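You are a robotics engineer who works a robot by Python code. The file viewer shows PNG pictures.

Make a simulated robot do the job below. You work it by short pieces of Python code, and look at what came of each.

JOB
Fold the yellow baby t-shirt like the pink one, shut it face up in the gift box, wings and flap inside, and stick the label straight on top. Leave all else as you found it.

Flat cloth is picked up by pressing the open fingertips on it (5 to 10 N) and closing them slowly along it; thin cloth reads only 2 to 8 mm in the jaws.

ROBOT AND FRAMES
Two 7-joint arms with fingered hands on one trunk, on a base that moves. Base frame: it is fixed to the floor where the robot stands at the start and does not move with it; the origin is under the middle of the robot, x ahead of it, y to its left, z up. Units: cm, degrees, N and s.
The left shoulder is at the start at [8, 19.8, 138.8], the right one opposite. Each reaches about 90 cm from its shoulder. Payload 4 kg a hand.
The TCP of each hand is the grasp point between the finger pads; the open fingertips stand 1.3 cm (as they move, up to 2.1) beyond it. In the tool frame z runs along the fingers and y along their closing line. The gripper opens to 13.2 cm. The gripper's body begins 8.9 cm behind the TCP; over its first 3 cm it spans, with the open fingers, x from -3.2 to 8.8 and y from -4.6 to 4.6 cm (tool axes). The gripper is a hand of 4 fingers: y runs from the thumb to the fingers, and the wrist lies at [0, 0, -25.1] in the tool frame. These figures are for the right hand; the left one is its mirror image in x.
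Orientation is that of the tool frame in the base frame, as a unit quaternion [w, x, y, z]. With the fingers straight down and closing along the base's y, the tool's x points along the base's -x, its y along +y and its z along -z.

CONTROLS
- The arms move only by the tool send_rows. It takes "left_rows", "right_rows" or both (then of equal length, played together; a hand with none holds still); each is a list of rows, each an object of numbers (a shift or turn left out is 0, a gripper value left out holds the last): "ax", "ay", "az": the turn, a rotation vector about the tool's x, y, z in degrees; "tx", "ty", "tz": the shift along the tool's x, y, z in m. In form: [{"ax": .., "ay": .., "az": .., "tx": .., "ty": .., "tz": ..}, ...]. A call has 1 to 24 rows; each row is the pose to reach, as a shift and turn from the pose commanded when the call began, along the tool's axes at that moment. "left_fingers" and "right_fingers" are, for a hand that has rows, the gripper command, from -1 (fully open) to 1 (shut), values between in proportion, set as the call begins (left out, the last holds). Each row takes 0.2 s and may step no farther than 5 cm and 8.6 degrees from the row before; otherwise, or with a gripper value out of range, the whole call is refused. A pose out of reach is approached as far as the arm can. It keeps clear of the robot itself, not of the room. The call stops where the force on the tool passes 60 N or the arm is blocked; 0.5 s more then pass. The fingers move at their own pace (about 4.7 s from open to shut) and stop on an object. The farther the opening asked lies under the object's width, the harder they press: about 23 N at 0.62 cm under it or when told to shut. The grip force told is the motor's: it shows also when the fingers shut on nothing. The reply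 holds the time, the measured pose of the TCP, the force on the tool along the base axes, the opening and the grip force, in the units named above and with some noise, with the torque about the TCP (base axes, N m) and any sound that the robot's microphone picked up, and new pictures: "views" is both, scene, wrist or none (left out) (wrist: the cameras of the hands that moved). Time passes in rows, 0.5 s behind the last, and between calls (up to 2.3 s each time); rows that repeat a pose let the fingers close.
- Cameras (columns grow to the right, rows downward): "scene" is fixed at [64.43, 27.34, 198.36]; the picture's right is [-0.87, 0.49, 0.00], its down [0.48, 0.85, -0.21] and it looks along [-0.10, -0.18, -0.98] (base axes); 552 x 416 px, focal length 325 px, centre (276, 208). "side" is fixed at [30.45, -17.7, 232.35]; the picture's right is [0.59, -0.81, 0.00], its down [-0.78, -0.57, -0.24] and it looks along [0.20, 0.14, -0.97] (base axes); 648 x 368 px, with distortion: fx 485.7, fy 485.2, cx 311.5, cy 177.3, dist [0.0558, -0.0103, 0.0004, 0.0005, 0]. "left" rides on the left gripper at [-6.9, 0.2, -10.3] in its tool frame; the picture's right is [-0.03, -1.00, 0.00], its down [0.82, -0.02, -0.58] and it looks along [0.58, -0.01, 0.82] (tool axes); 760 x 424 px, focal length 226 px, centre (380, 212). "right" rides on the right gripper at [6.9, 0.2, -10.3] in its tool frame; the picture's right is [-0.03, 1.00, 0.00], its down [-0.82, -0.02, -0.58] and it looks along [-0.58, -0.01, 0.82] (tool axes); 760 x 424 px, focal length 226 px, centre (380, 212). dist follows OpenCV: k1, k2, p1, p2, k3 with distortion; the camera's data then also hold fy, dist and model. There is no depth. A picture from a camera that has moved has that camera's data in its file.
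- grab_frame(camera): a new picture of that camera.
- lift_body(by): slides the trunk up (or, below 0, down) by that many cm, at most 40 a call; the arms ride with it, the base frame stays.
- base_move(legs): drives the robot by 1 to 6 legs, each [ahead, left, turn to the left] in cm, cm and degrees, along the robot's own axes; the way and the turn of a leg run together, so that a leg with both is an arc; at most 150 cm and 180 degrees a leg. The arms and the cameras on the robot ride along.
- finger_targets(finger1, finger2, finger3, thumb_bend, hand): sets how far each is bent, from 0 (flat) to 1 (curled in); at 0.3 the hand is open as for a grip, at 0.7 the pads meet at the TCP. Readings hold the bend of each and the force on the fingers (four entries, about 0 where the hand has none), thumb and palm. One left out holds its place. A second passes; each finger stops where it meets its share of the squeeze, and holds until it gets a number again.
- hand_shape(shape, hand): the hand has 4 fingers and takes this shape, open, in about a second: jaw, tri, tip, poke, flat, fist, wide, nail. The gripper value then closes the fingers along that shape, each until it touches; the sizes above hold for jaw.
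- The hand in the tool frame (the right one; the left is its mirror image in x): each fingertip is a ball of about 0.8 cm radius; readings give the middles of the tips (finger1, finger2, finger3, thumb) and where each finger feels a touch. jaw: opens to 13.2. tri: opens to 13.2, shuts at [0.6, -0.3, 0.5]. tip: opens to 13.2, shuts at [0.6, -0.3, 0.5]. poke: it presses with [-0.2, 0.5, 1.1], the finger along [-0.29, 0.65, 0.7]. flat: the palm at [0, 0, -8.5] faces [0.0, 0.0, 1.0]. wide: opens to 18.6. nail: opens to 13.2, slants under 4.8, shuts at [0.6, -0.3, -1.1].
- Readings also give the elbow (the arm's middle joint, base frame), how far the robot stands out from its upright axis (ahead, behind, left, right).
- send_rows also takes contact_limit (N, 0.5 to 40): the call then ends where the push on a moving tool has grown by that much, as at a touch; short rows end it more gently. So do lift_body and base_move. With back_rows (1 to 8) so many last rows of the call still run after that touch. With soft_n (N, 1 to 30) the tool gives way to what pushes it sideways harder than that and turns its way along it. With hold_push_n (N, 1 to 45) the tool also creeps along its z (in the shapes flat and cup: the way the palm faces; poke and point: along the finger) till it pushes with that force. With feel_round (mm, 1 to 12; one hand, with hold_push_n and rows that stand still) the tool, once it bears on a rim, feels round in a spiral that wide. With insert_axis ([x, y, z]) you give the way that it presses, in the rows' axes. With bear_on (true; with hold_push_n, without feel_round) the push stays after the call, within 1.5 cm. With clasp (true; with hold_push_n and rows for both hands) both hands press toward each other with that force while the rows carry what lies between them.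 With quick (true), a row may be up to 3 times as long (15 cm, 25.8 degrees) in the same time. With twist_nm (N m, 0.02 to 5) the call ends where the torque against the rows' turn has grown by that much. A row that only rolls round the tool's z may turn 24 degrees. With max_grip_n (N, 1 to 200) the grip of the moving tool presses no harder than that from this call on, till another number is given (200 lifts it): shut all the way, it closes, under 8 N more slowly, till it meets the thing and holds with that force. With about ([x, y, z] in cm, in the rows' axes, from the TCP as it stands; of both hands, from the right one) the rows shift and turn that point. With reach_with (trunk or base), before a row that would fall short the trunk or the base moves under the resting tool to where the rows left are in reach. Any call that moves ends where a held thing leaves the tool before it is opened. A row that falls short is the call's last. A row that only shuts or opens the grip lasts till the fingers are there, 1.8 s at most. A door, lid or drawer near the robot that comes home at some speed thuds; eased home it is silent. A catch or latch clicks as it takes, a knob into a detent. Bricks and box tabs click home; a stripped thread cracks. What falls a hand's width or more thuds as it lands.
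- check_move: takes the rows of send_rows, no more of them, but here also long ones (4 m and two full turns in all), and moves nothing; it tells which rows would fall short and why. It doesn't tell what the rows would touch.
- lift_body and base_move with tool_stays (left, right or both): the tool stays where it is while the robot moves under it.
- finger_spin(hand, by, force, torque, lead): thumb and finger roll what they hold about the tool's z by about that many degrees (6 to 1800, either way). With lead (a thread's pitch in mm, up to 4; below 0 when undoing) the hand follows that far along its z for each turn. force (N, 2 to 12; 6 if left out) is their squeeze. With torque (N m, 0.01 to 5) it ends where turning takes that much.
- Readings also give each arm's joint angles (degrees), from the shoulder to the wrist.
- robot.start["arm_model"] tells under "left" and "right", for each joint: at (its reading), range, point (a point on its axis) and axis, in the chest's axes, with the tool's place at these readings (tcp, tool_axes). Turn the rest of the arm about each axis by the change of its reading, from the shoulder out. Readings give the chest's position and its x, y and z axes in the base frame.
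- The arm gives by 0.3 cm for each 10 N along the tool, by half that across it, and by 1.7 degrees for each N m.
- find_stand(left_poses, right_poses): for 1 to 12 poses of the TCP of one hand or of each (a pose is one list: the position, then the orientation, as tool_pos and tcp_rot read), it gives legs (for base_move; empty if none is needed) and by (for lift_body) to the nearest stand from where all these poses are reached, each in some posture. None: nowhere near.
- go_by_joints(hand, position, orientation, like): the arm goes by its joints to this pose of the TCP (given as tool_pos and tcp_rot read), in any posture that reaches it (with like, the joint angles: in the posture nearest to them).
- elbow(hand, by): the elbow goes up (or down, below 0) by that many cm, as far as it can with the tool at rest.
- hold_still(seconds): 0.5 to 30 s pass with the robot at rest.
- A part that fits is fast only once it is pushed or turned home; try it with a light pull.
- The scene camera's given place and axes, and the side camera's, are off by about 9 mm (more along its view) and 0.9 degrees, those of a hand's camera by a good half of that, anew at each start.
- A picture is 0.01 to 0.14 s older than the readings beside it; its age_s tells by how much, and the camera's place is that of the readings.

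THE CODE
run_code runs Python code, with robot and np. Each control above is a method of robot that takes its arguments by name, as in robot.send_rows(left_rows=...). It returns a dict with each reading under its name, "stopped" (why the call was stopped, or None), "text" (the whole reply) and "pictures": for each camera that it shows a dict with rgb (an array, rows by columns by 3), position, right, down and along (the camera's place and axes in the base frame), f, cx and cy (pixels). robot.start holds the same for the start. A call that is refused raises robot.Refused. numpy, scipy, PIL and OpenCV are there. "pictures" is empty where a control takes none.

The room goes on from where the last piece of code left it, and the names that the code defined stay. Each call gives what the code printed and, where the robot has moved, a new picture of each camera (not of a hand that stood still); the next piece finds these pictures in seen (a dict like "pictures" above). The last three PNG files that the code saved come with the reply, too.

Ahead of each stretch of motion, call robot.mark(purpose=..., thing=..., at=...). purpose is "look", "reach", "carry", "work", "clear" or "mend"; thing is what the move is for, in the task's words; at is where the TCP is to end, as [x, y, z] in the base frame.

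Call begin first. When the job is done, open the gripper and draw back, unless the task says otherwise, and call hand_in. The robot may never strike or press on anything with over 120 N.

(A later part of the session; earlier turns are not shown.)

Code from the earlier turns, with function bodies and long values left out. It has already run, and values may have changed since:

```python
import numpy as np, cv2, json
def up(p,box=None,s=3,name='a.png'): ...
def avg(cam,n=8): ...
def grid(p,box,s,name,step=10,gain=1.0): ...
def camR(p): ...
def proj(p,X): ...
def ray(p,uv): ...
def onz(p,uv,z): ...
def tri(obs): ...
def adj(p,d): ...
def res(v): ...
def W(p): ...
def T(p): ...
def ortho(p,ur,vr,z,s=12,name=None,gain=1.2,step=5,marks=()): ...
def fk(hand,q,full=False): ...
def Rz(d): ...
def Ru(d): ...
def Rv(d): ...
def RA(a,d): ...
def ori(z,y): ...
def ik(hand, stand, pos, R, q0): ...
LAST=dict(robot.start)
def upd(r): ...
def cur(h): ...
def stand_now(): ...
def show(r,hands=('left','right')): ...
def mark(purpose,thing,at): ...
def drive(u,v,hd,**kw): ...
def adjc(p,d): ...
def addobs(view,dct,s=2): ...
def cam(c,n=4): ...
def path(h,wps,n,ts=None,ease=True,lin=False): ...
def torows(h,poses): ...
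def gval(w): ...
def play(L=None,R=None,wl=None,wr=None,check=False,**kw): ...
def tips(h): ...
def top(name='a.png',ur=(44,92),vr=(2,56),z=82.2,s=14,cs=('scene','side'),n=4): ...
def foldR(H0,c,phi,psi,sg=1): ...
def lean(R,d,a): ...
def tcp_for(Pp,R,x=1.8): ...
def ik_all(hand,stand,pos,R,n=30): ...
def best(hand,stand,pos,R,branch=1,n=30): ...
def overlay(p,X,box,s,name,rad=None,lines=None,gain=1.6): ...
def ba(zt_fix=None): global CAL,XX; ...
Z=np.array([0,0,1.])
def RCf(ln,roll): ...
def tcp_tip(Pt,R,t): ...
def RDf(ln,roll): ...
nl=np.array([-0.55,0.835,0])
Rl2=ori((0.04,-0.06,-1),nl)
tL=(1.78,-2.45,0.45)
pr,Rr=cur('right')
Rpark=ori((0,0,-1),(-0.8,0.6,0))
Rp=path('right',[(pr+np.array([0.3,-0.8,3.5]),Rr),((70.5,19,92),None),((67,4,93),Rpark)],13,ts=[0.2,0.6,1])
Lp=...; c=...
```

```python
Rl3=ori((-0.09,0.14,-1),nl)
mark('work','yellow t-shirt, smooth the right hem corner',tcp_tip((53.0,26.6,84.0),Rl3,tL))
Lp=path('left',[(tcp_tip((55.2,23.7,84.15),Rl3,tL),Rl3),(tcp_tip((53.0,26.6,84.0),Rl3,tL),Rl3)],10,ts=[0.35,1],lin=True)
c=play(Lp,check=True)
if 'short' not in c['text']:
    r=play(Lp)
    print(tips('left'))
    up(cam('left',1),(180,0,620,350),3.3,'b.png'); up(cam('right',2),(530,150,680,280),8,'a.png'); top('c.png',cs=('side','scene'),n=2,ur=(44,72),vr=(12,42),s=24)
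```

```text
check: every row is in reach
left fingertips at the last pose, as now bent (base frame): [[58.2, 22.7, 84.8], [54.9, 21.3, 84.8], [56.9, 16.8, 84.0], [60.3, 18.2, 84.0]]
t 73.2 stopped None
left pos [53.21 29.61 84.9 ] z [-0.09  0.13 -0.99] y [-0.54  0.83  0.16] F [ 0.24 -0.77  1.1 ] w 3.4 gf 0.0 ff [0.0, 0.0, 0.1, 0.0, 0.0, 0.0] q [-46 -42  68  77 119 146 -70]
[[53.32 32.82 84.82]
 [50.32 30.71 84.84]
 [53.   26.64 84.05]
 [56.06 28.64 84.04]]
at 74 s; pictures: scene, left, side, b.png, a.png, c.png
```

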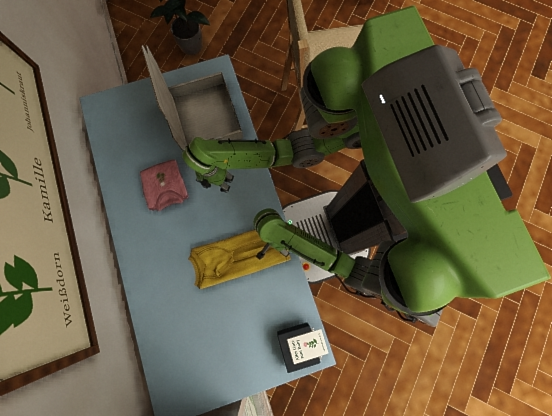

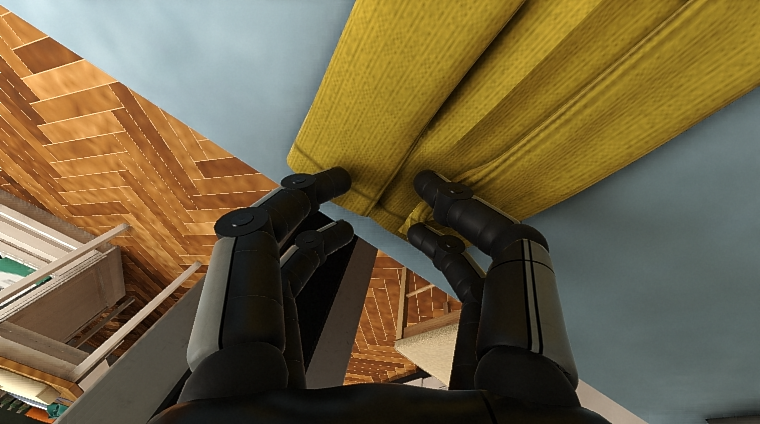

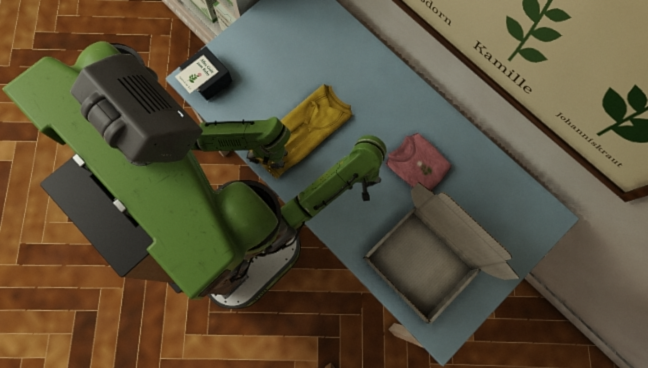

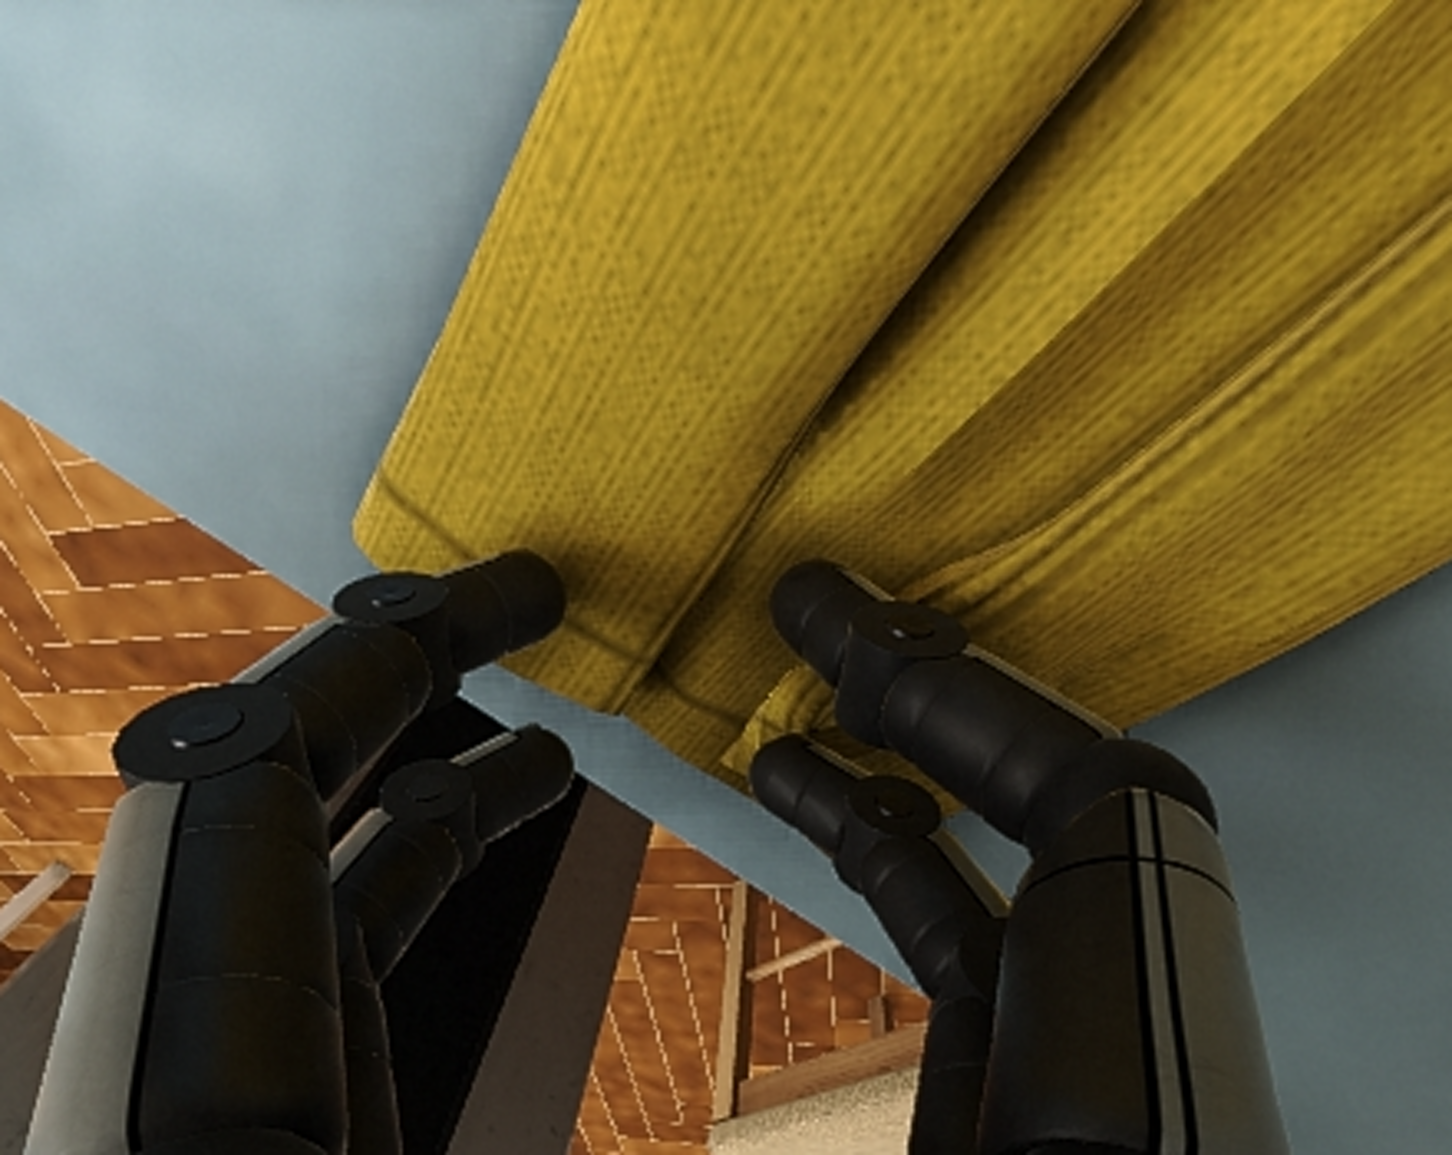

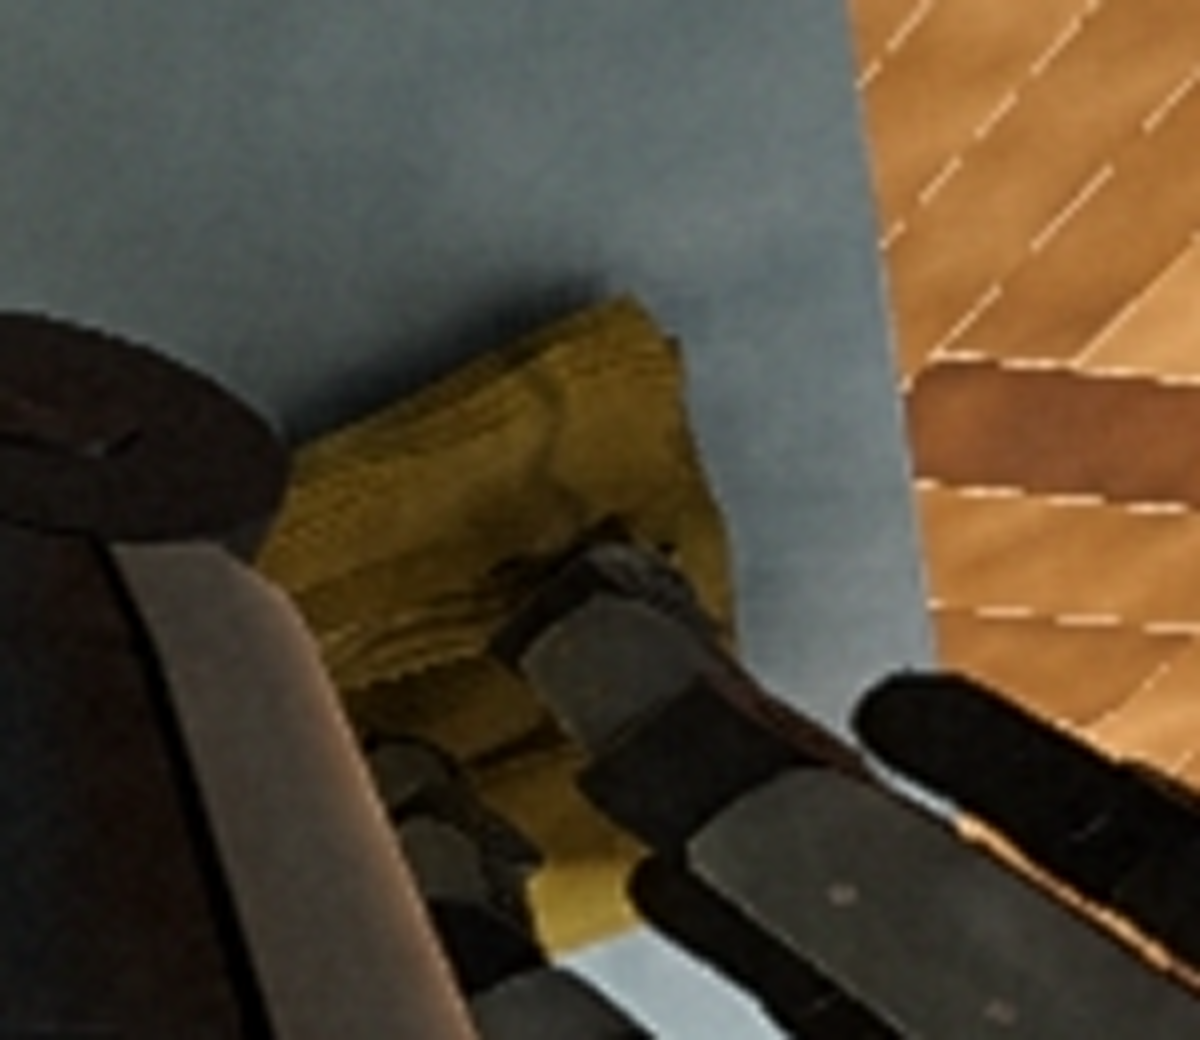

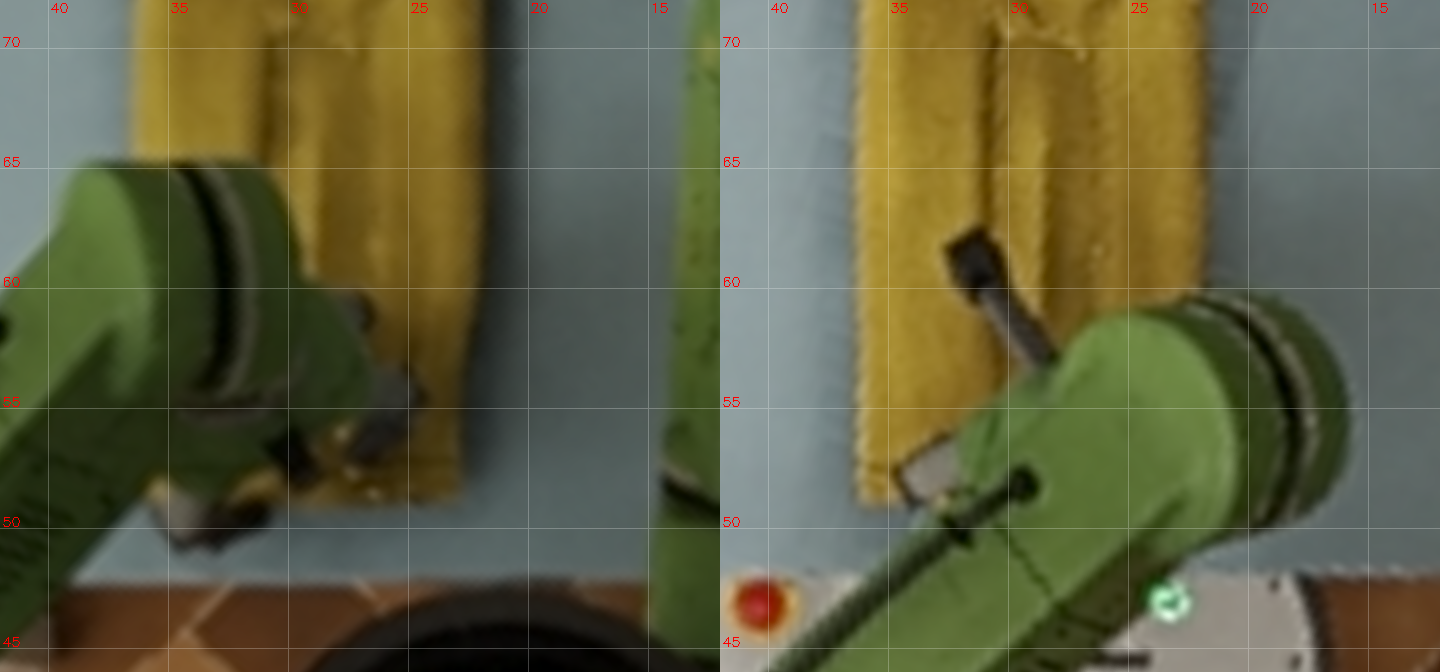

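```python
pl,Rl=cur('left'); RH=ori((0,0,-1),(-1,0,0))
mark('reach','yellow t-shirt, collar end',(81.1,29.6,84))
Lp=path('left',[(pl+nl*1.3+0.5*Z,Rl),(pl+nl*1.5+np.array([2,0,4.5]),ori((0,0.05,-1),(-0.65,0.75,0))),((70,30.2,91),ori((0,0,-1),(-0.96,0.28,0))),((81.1,29.6,87.3),RH)],20,ts=[0.15,0.33,0.68,1])
c=play(Lp,check=True)
if 'short' not in c['text']:
    r=play(Lp,wl=5.3)
    up(cam('left',1),None,2,'b.png'); top('a.png',cs=('side','scene'),n=3,ur=(46,92),vr=(14,44),s=20); top('c.png',cs=('left',),n=1,ur=(46,92),vr=(14,44),s=24,z=82.7)
```

```text
check: every row is in reach
left fingertips at the last pose, as now bent (base frame): [[82.9, 17.0, 86.8], [82.3, 13.4, 86.8], [87.2, 12.5, 86.8], [87.8, 16.2, 86.8]]
t 78.1 stopped None
left pos [81.09 29.57 87.22] z [-0.  0. -1.] y [-1. -0.  0.] F [-0.06 -0.82  1.6 ] w 5.3 gf 0.0 ff [0.0, 0.1, 0.0, 0.0, 0.1, 0.1] q [-22  14  36  55 131 133 -27]
at 78 s; pictures: scene, left, side, b.png, a.png, c.png
```

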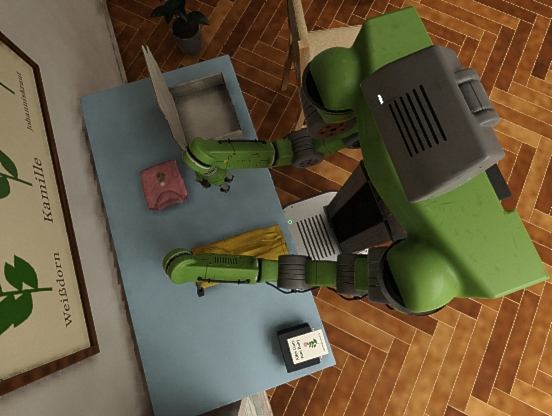

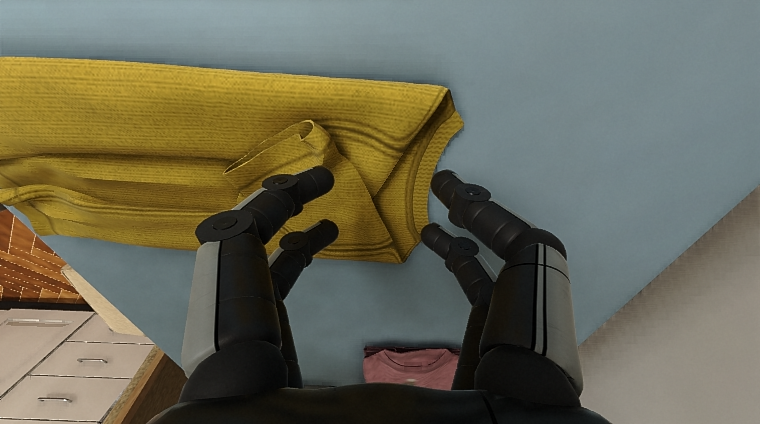

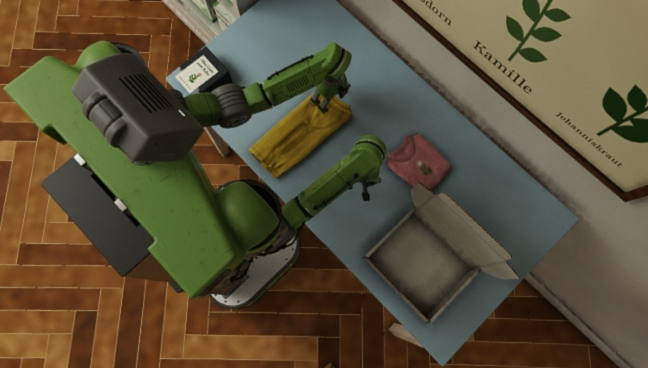

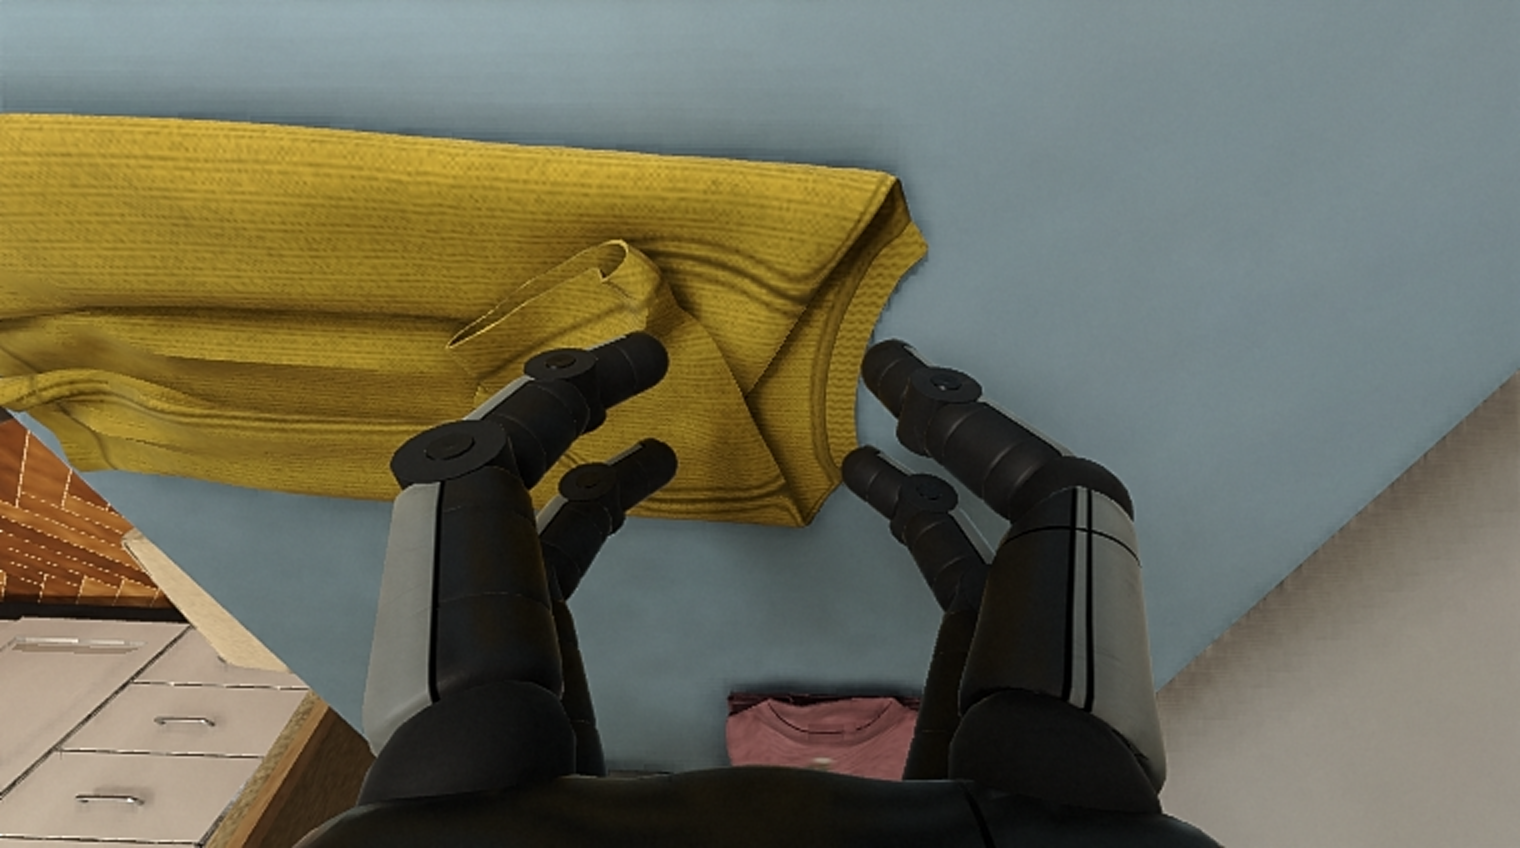

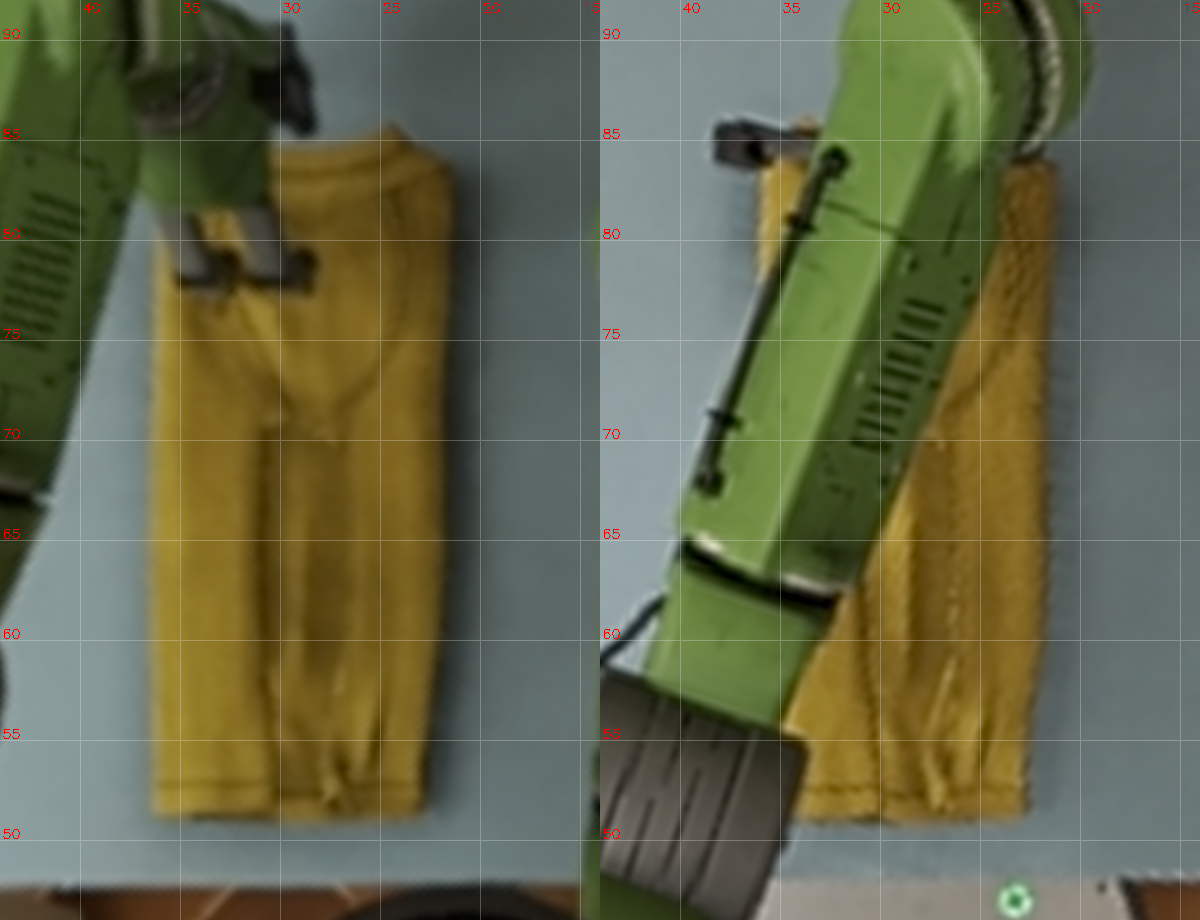

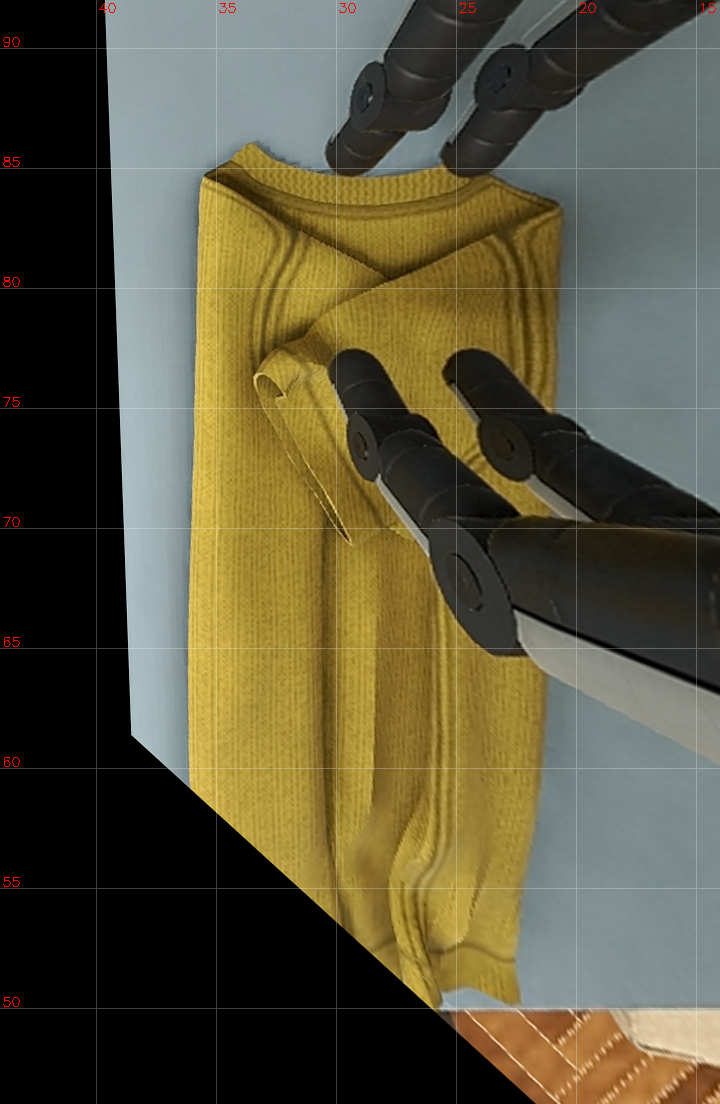

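```python
def RHf(a): return lean(RH,(1,0),a)
R6=RHf(6); pin=np.array([77.2,28.7,83.7]); ti=(0,3.45,0.47)
pk=tcp_tip(pin,R6,ti); print(pk)
Lp=path('left',[(pk+0.8*Z,R6)],5)+[(pk+dz*Z,R6) for dz in (0.5,0.3,0.1,-0.05,-0.2,-0.35,-0.5)]
c=play(Lp,check=True)
if 'short' not in c['text']:
    r=play(Lp,contact_limit=6)
    print(tips('left'),LAST['left_wrist_torque'])
    up(cam('left',1),(180,50,620,350),3.3,'b.png')
```

```text
[80.68 28.7  83.81]
check: every row is in reach
left fingertips at the last pose, as now bent (base frame): [[81.3, 16.4, 83.2], [80.7, 12.8, 83.2], [87.5, 11.6, 82.5], [88.2, 15.2, 82.5]]
t 81.3 stopped stopped in row 12 (left hand): the force on the tool changed by as much as was asked; the commanded pose now lies on the row's line, as far along as the tool got
left pos [80.8  28.61 83.89] z [-0.09 -0.   -1.  ] y [-1.   -0.    0.09] F [-0.05 -0.31  3.7 ] w 5.35 gf 0.0 ff [0.1, 0.0, 0.1, 0.1, 0.1, 0.1] q [-22  21  28  48 136 128 -24]
[[77.31 30.51 83.72]
 [77.23 26.81 83.56]
 [84.11 26.78 83.05]
 [84.21 30.36 83.08]] [0.29, 0.1, -0.15]
at 81 s; pictures: scene, left, side, b.png
```

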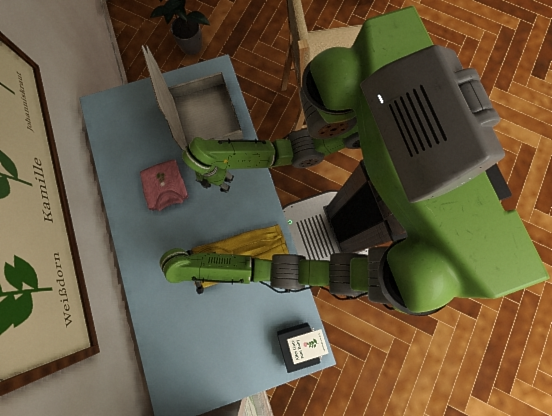

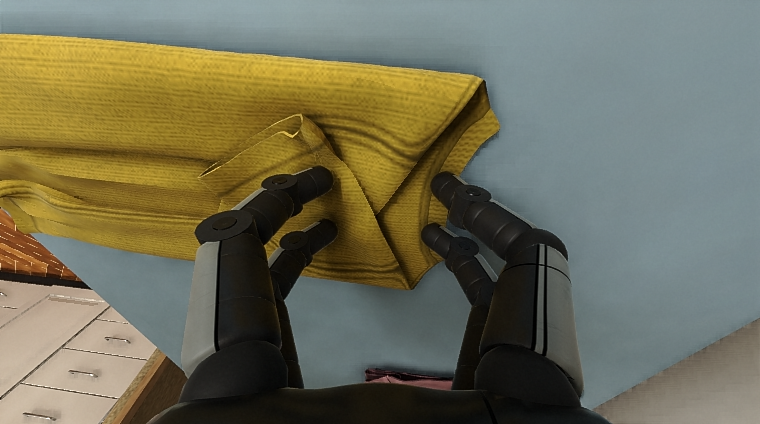

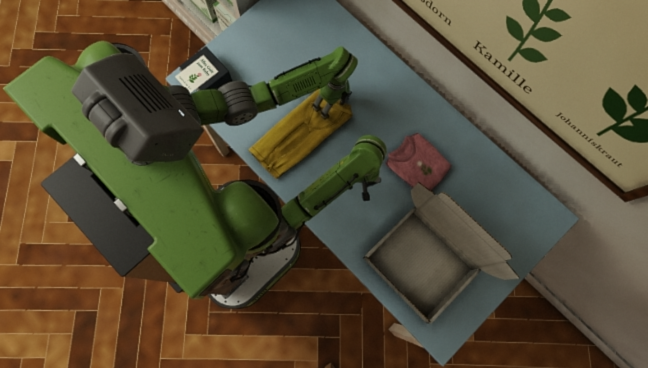

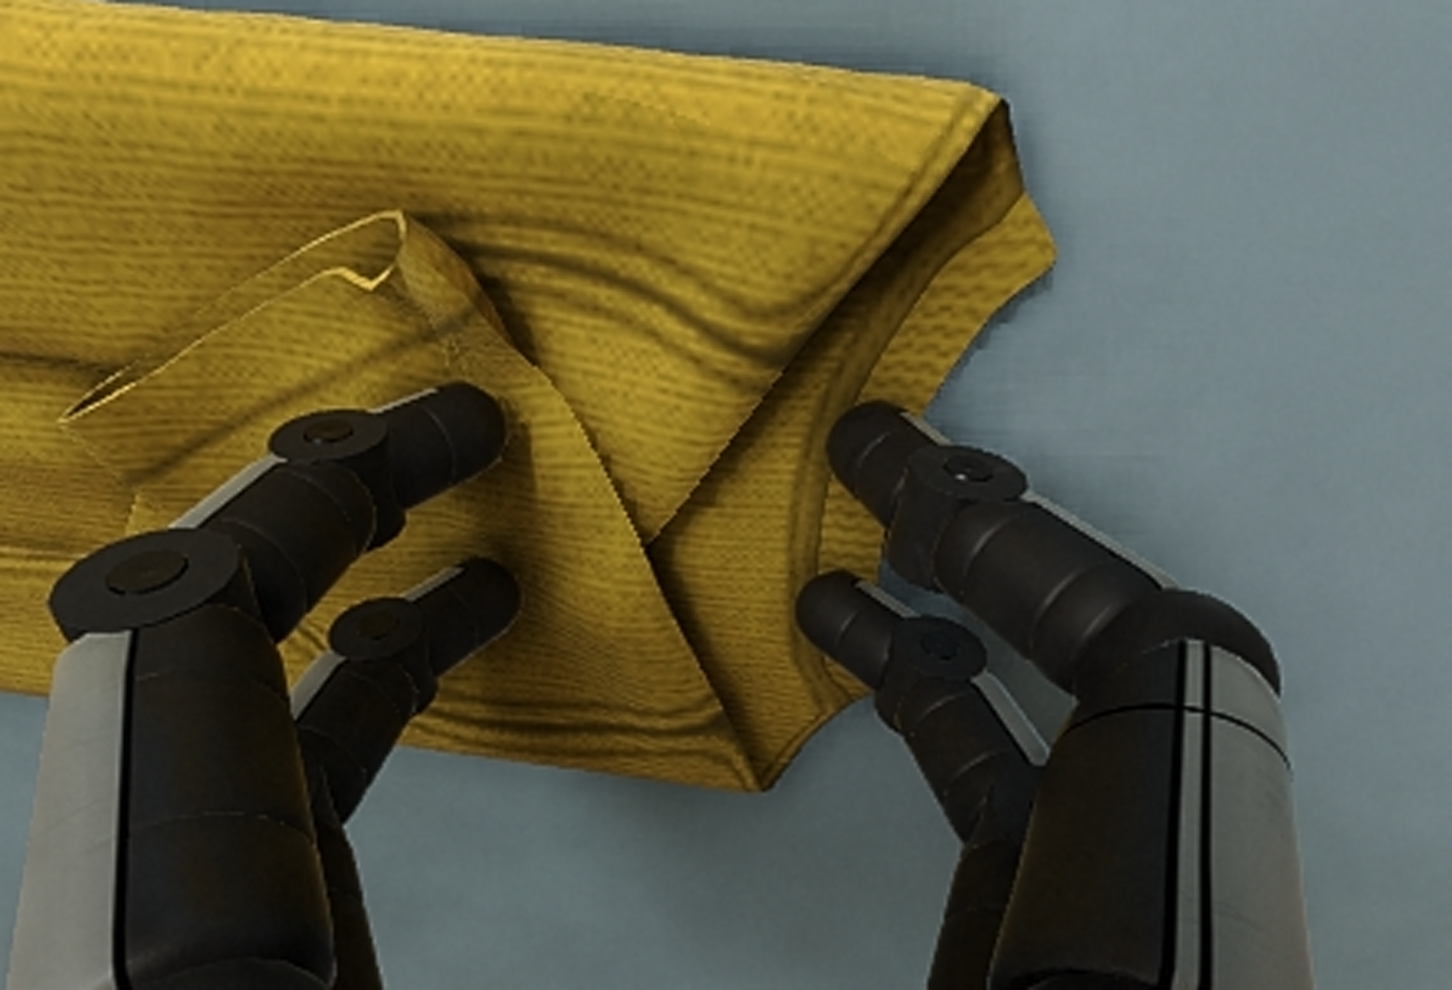

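```python
mark('work','yellow t-shirt, collar end',(78.4,28.6,83.8))
p,R=cur('left'); R4=RHf(4.2)
po=p+R@np.array([0,-3.45,0.47])
r=play([(tcp_tip(po-0.05*Z,R4,(0,-3.45,0.47)),R4)]*4,hold_push_n=9)
print(tips('left'),LAST['left_wrist_torque'])
p,R=cur('left'); pi_=p+R@np.array([0,3.45,0.47])
Lp=[]
for f in [0.22,0.36,0.5,0.63,0.76,0.88,1,1,1,1,1,1]:
    R_=RHf(4.2+6*f*f); Lp.append((tcp_tip(pi_,R_,(0,3.45-2.35*f,0.47)),R_))
r=play(Lp,wl=0,hold_push_n=9)
print(tips('left'))
up(cam('left',1),(180,0,620,350),3.3,'b.png'); top('a.png',cs=('side','scene'),n=1,ur=(46,92),vr=(14,44),s=20)
```

```text
t 82.6 stopped None
left pos [80.8  28.63 83.79] z [-0.07  0.   -1.  ] y [-1.   -0.    0.07] F [-0.43  0.13  8.8 ] w 5.28 gf 0.0 ff [0.0, 0.0, 0.1, 0.0, 0.0, 0.0] q [-22  20  28  49 136 127 -23]
[[77.3  30.52 83.56]
 [77.39 26.84 83.54]
 [84.12 26.81 83.01]
 [84.12 30.41 83.11]] [0.24, -0.1, -0.15]
t 85.5 stopped None
left pos [78.41 28.63 83.8 ] z [-0.18  0.   -0.98] y [-0.98  0.    0.18] F [ 0.23 -0.16  8.3 ] w 0.23 gf 22.7 ff [0.1, 0.1, 0.1, 0.0, 0.0, 0.0] q [-22  20  30  46 134 135 -28]
[[77.25 30.41 83.51]
 [77.26 26.85 83.42]
 [78.96 26.83 83.11]
 [79.14 30.46 83.17]]
at 86 s; pictures: scene, left, side, b.png, a.png
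```

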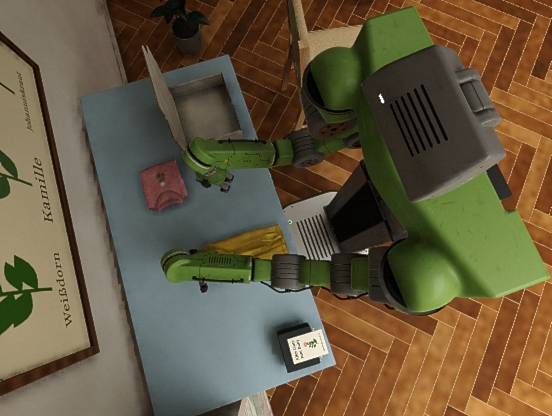

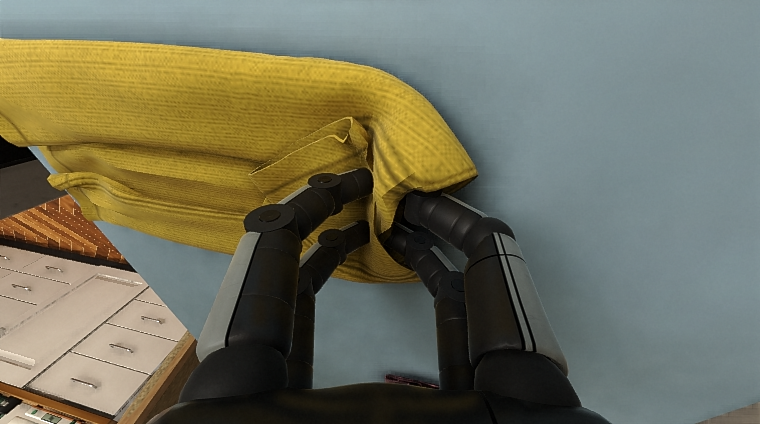

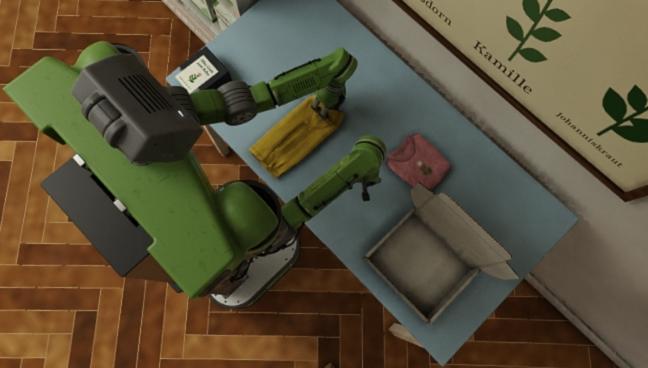

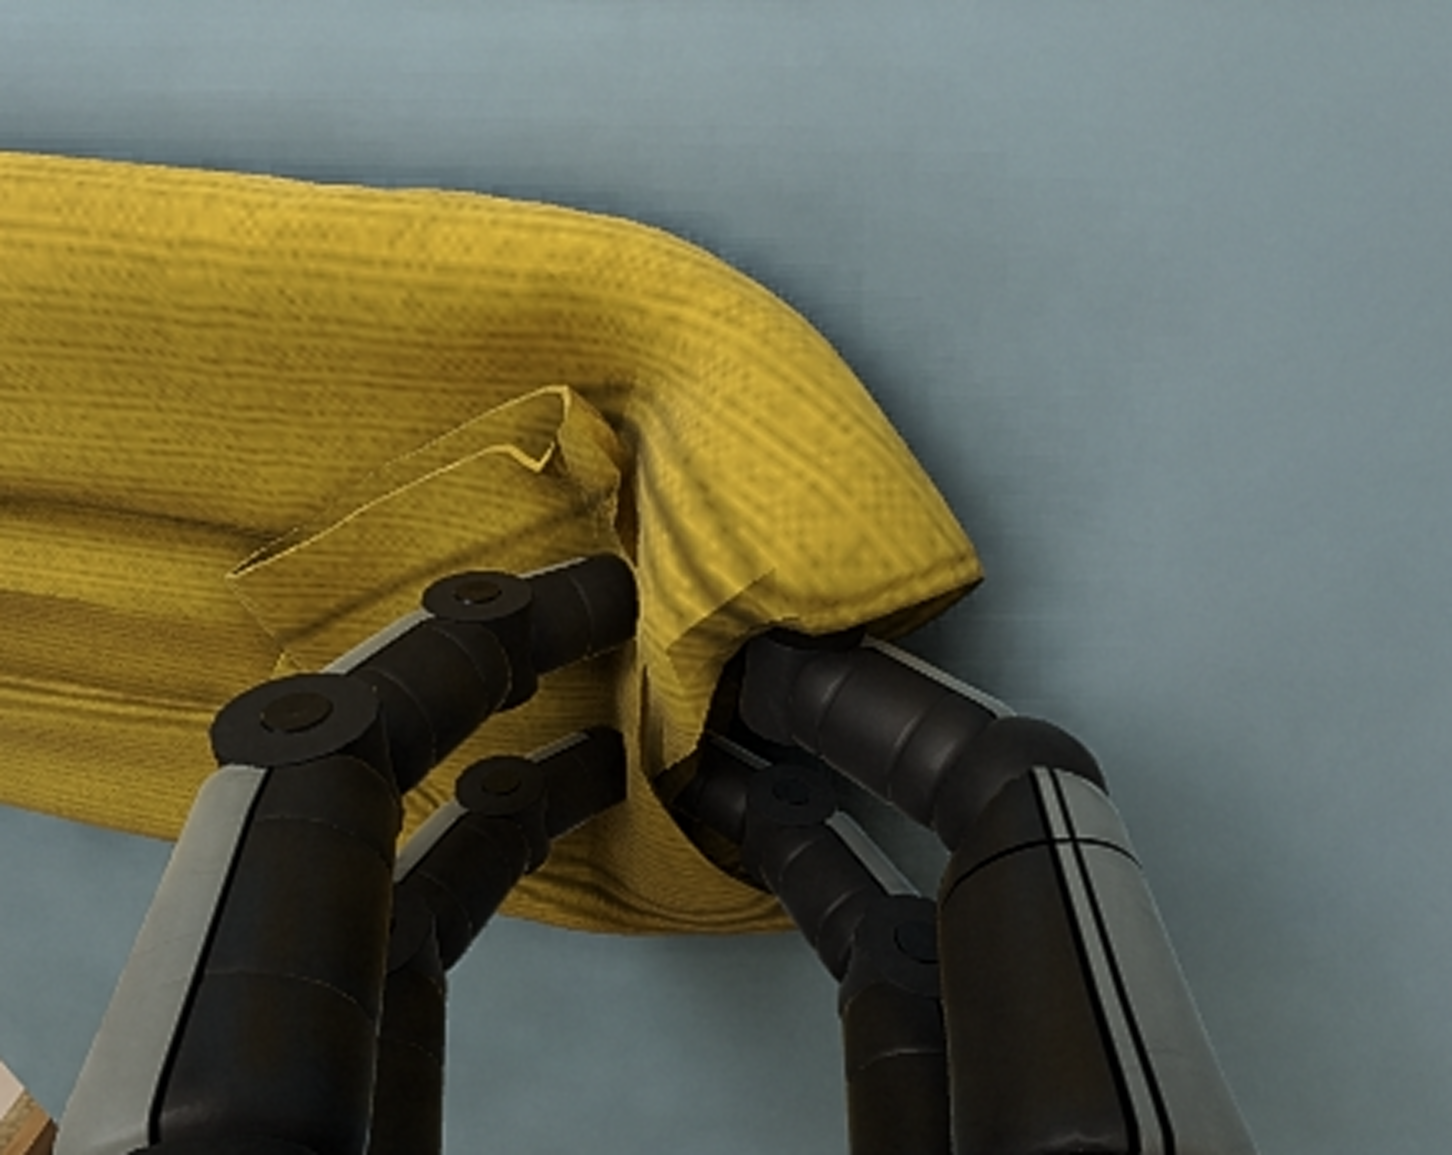

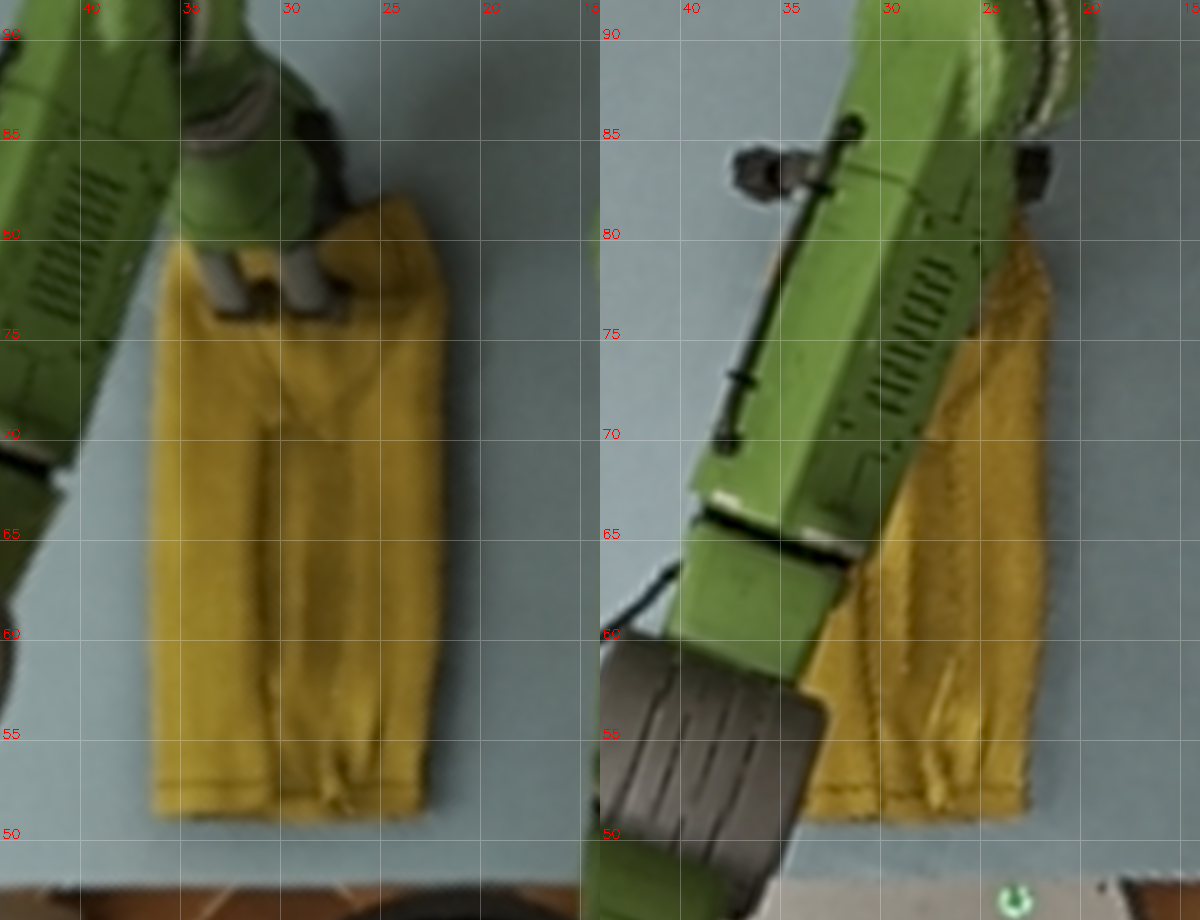

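```python
mark('work','yellow t-shirt, fold in half',(59.3,29.4,85.6))
Lp=path('left',[((74.4,28.8,89.0),RHf(3)),((68.6,29.0,92.8),RHf(-6)),((63.0,29.2,90.0),RHf(-13)),((59.3,29.4,85.9),RHf(-16))],22,ts=[0.25,0.5,0.75,1])
c=play(Lp,check=True)
if 'short' not in c['text']:
    r=play(Lp)
    print(tips('left'))
    up(cam('left',1),None,2,'b.png'); top('a.png',cs=('side','scene'),n=2,ur=(46,76),vr=(14,44),s=24); up(cam('right',1),(430,130,680,330),5,'c.png')
```

```text
check: every row is in reach
left fingertips at the last pose, as now bent (base frame): [[62.9, 20.5, 85.0], [62.3, 16.9, 84.8], [64.0, 16.6, 85.3], [64.8, 20.1, 85.4]]
t 90.5 stopped None
left pos [59.25 29.52 85.75] z [ 0.28  0.   -0.96] y [-0.96 -0.   -0.28] F [ 1.29 -0.38  1.7 ] w 0.25 gf 22.8 ff [0.0, 0.1, 0.0, 0.0, 0.0, 0.0] q [-46 -34  38 107 125 124   0]
[[58.41 31.35 85.14]
 [58.4  27.66 85.  ]
 [60.07 27.69 85.38]
 [60.18 31.35 85.51]]
at 94 s; pictures: scene, left, side, b.png, a.png, c.png
```

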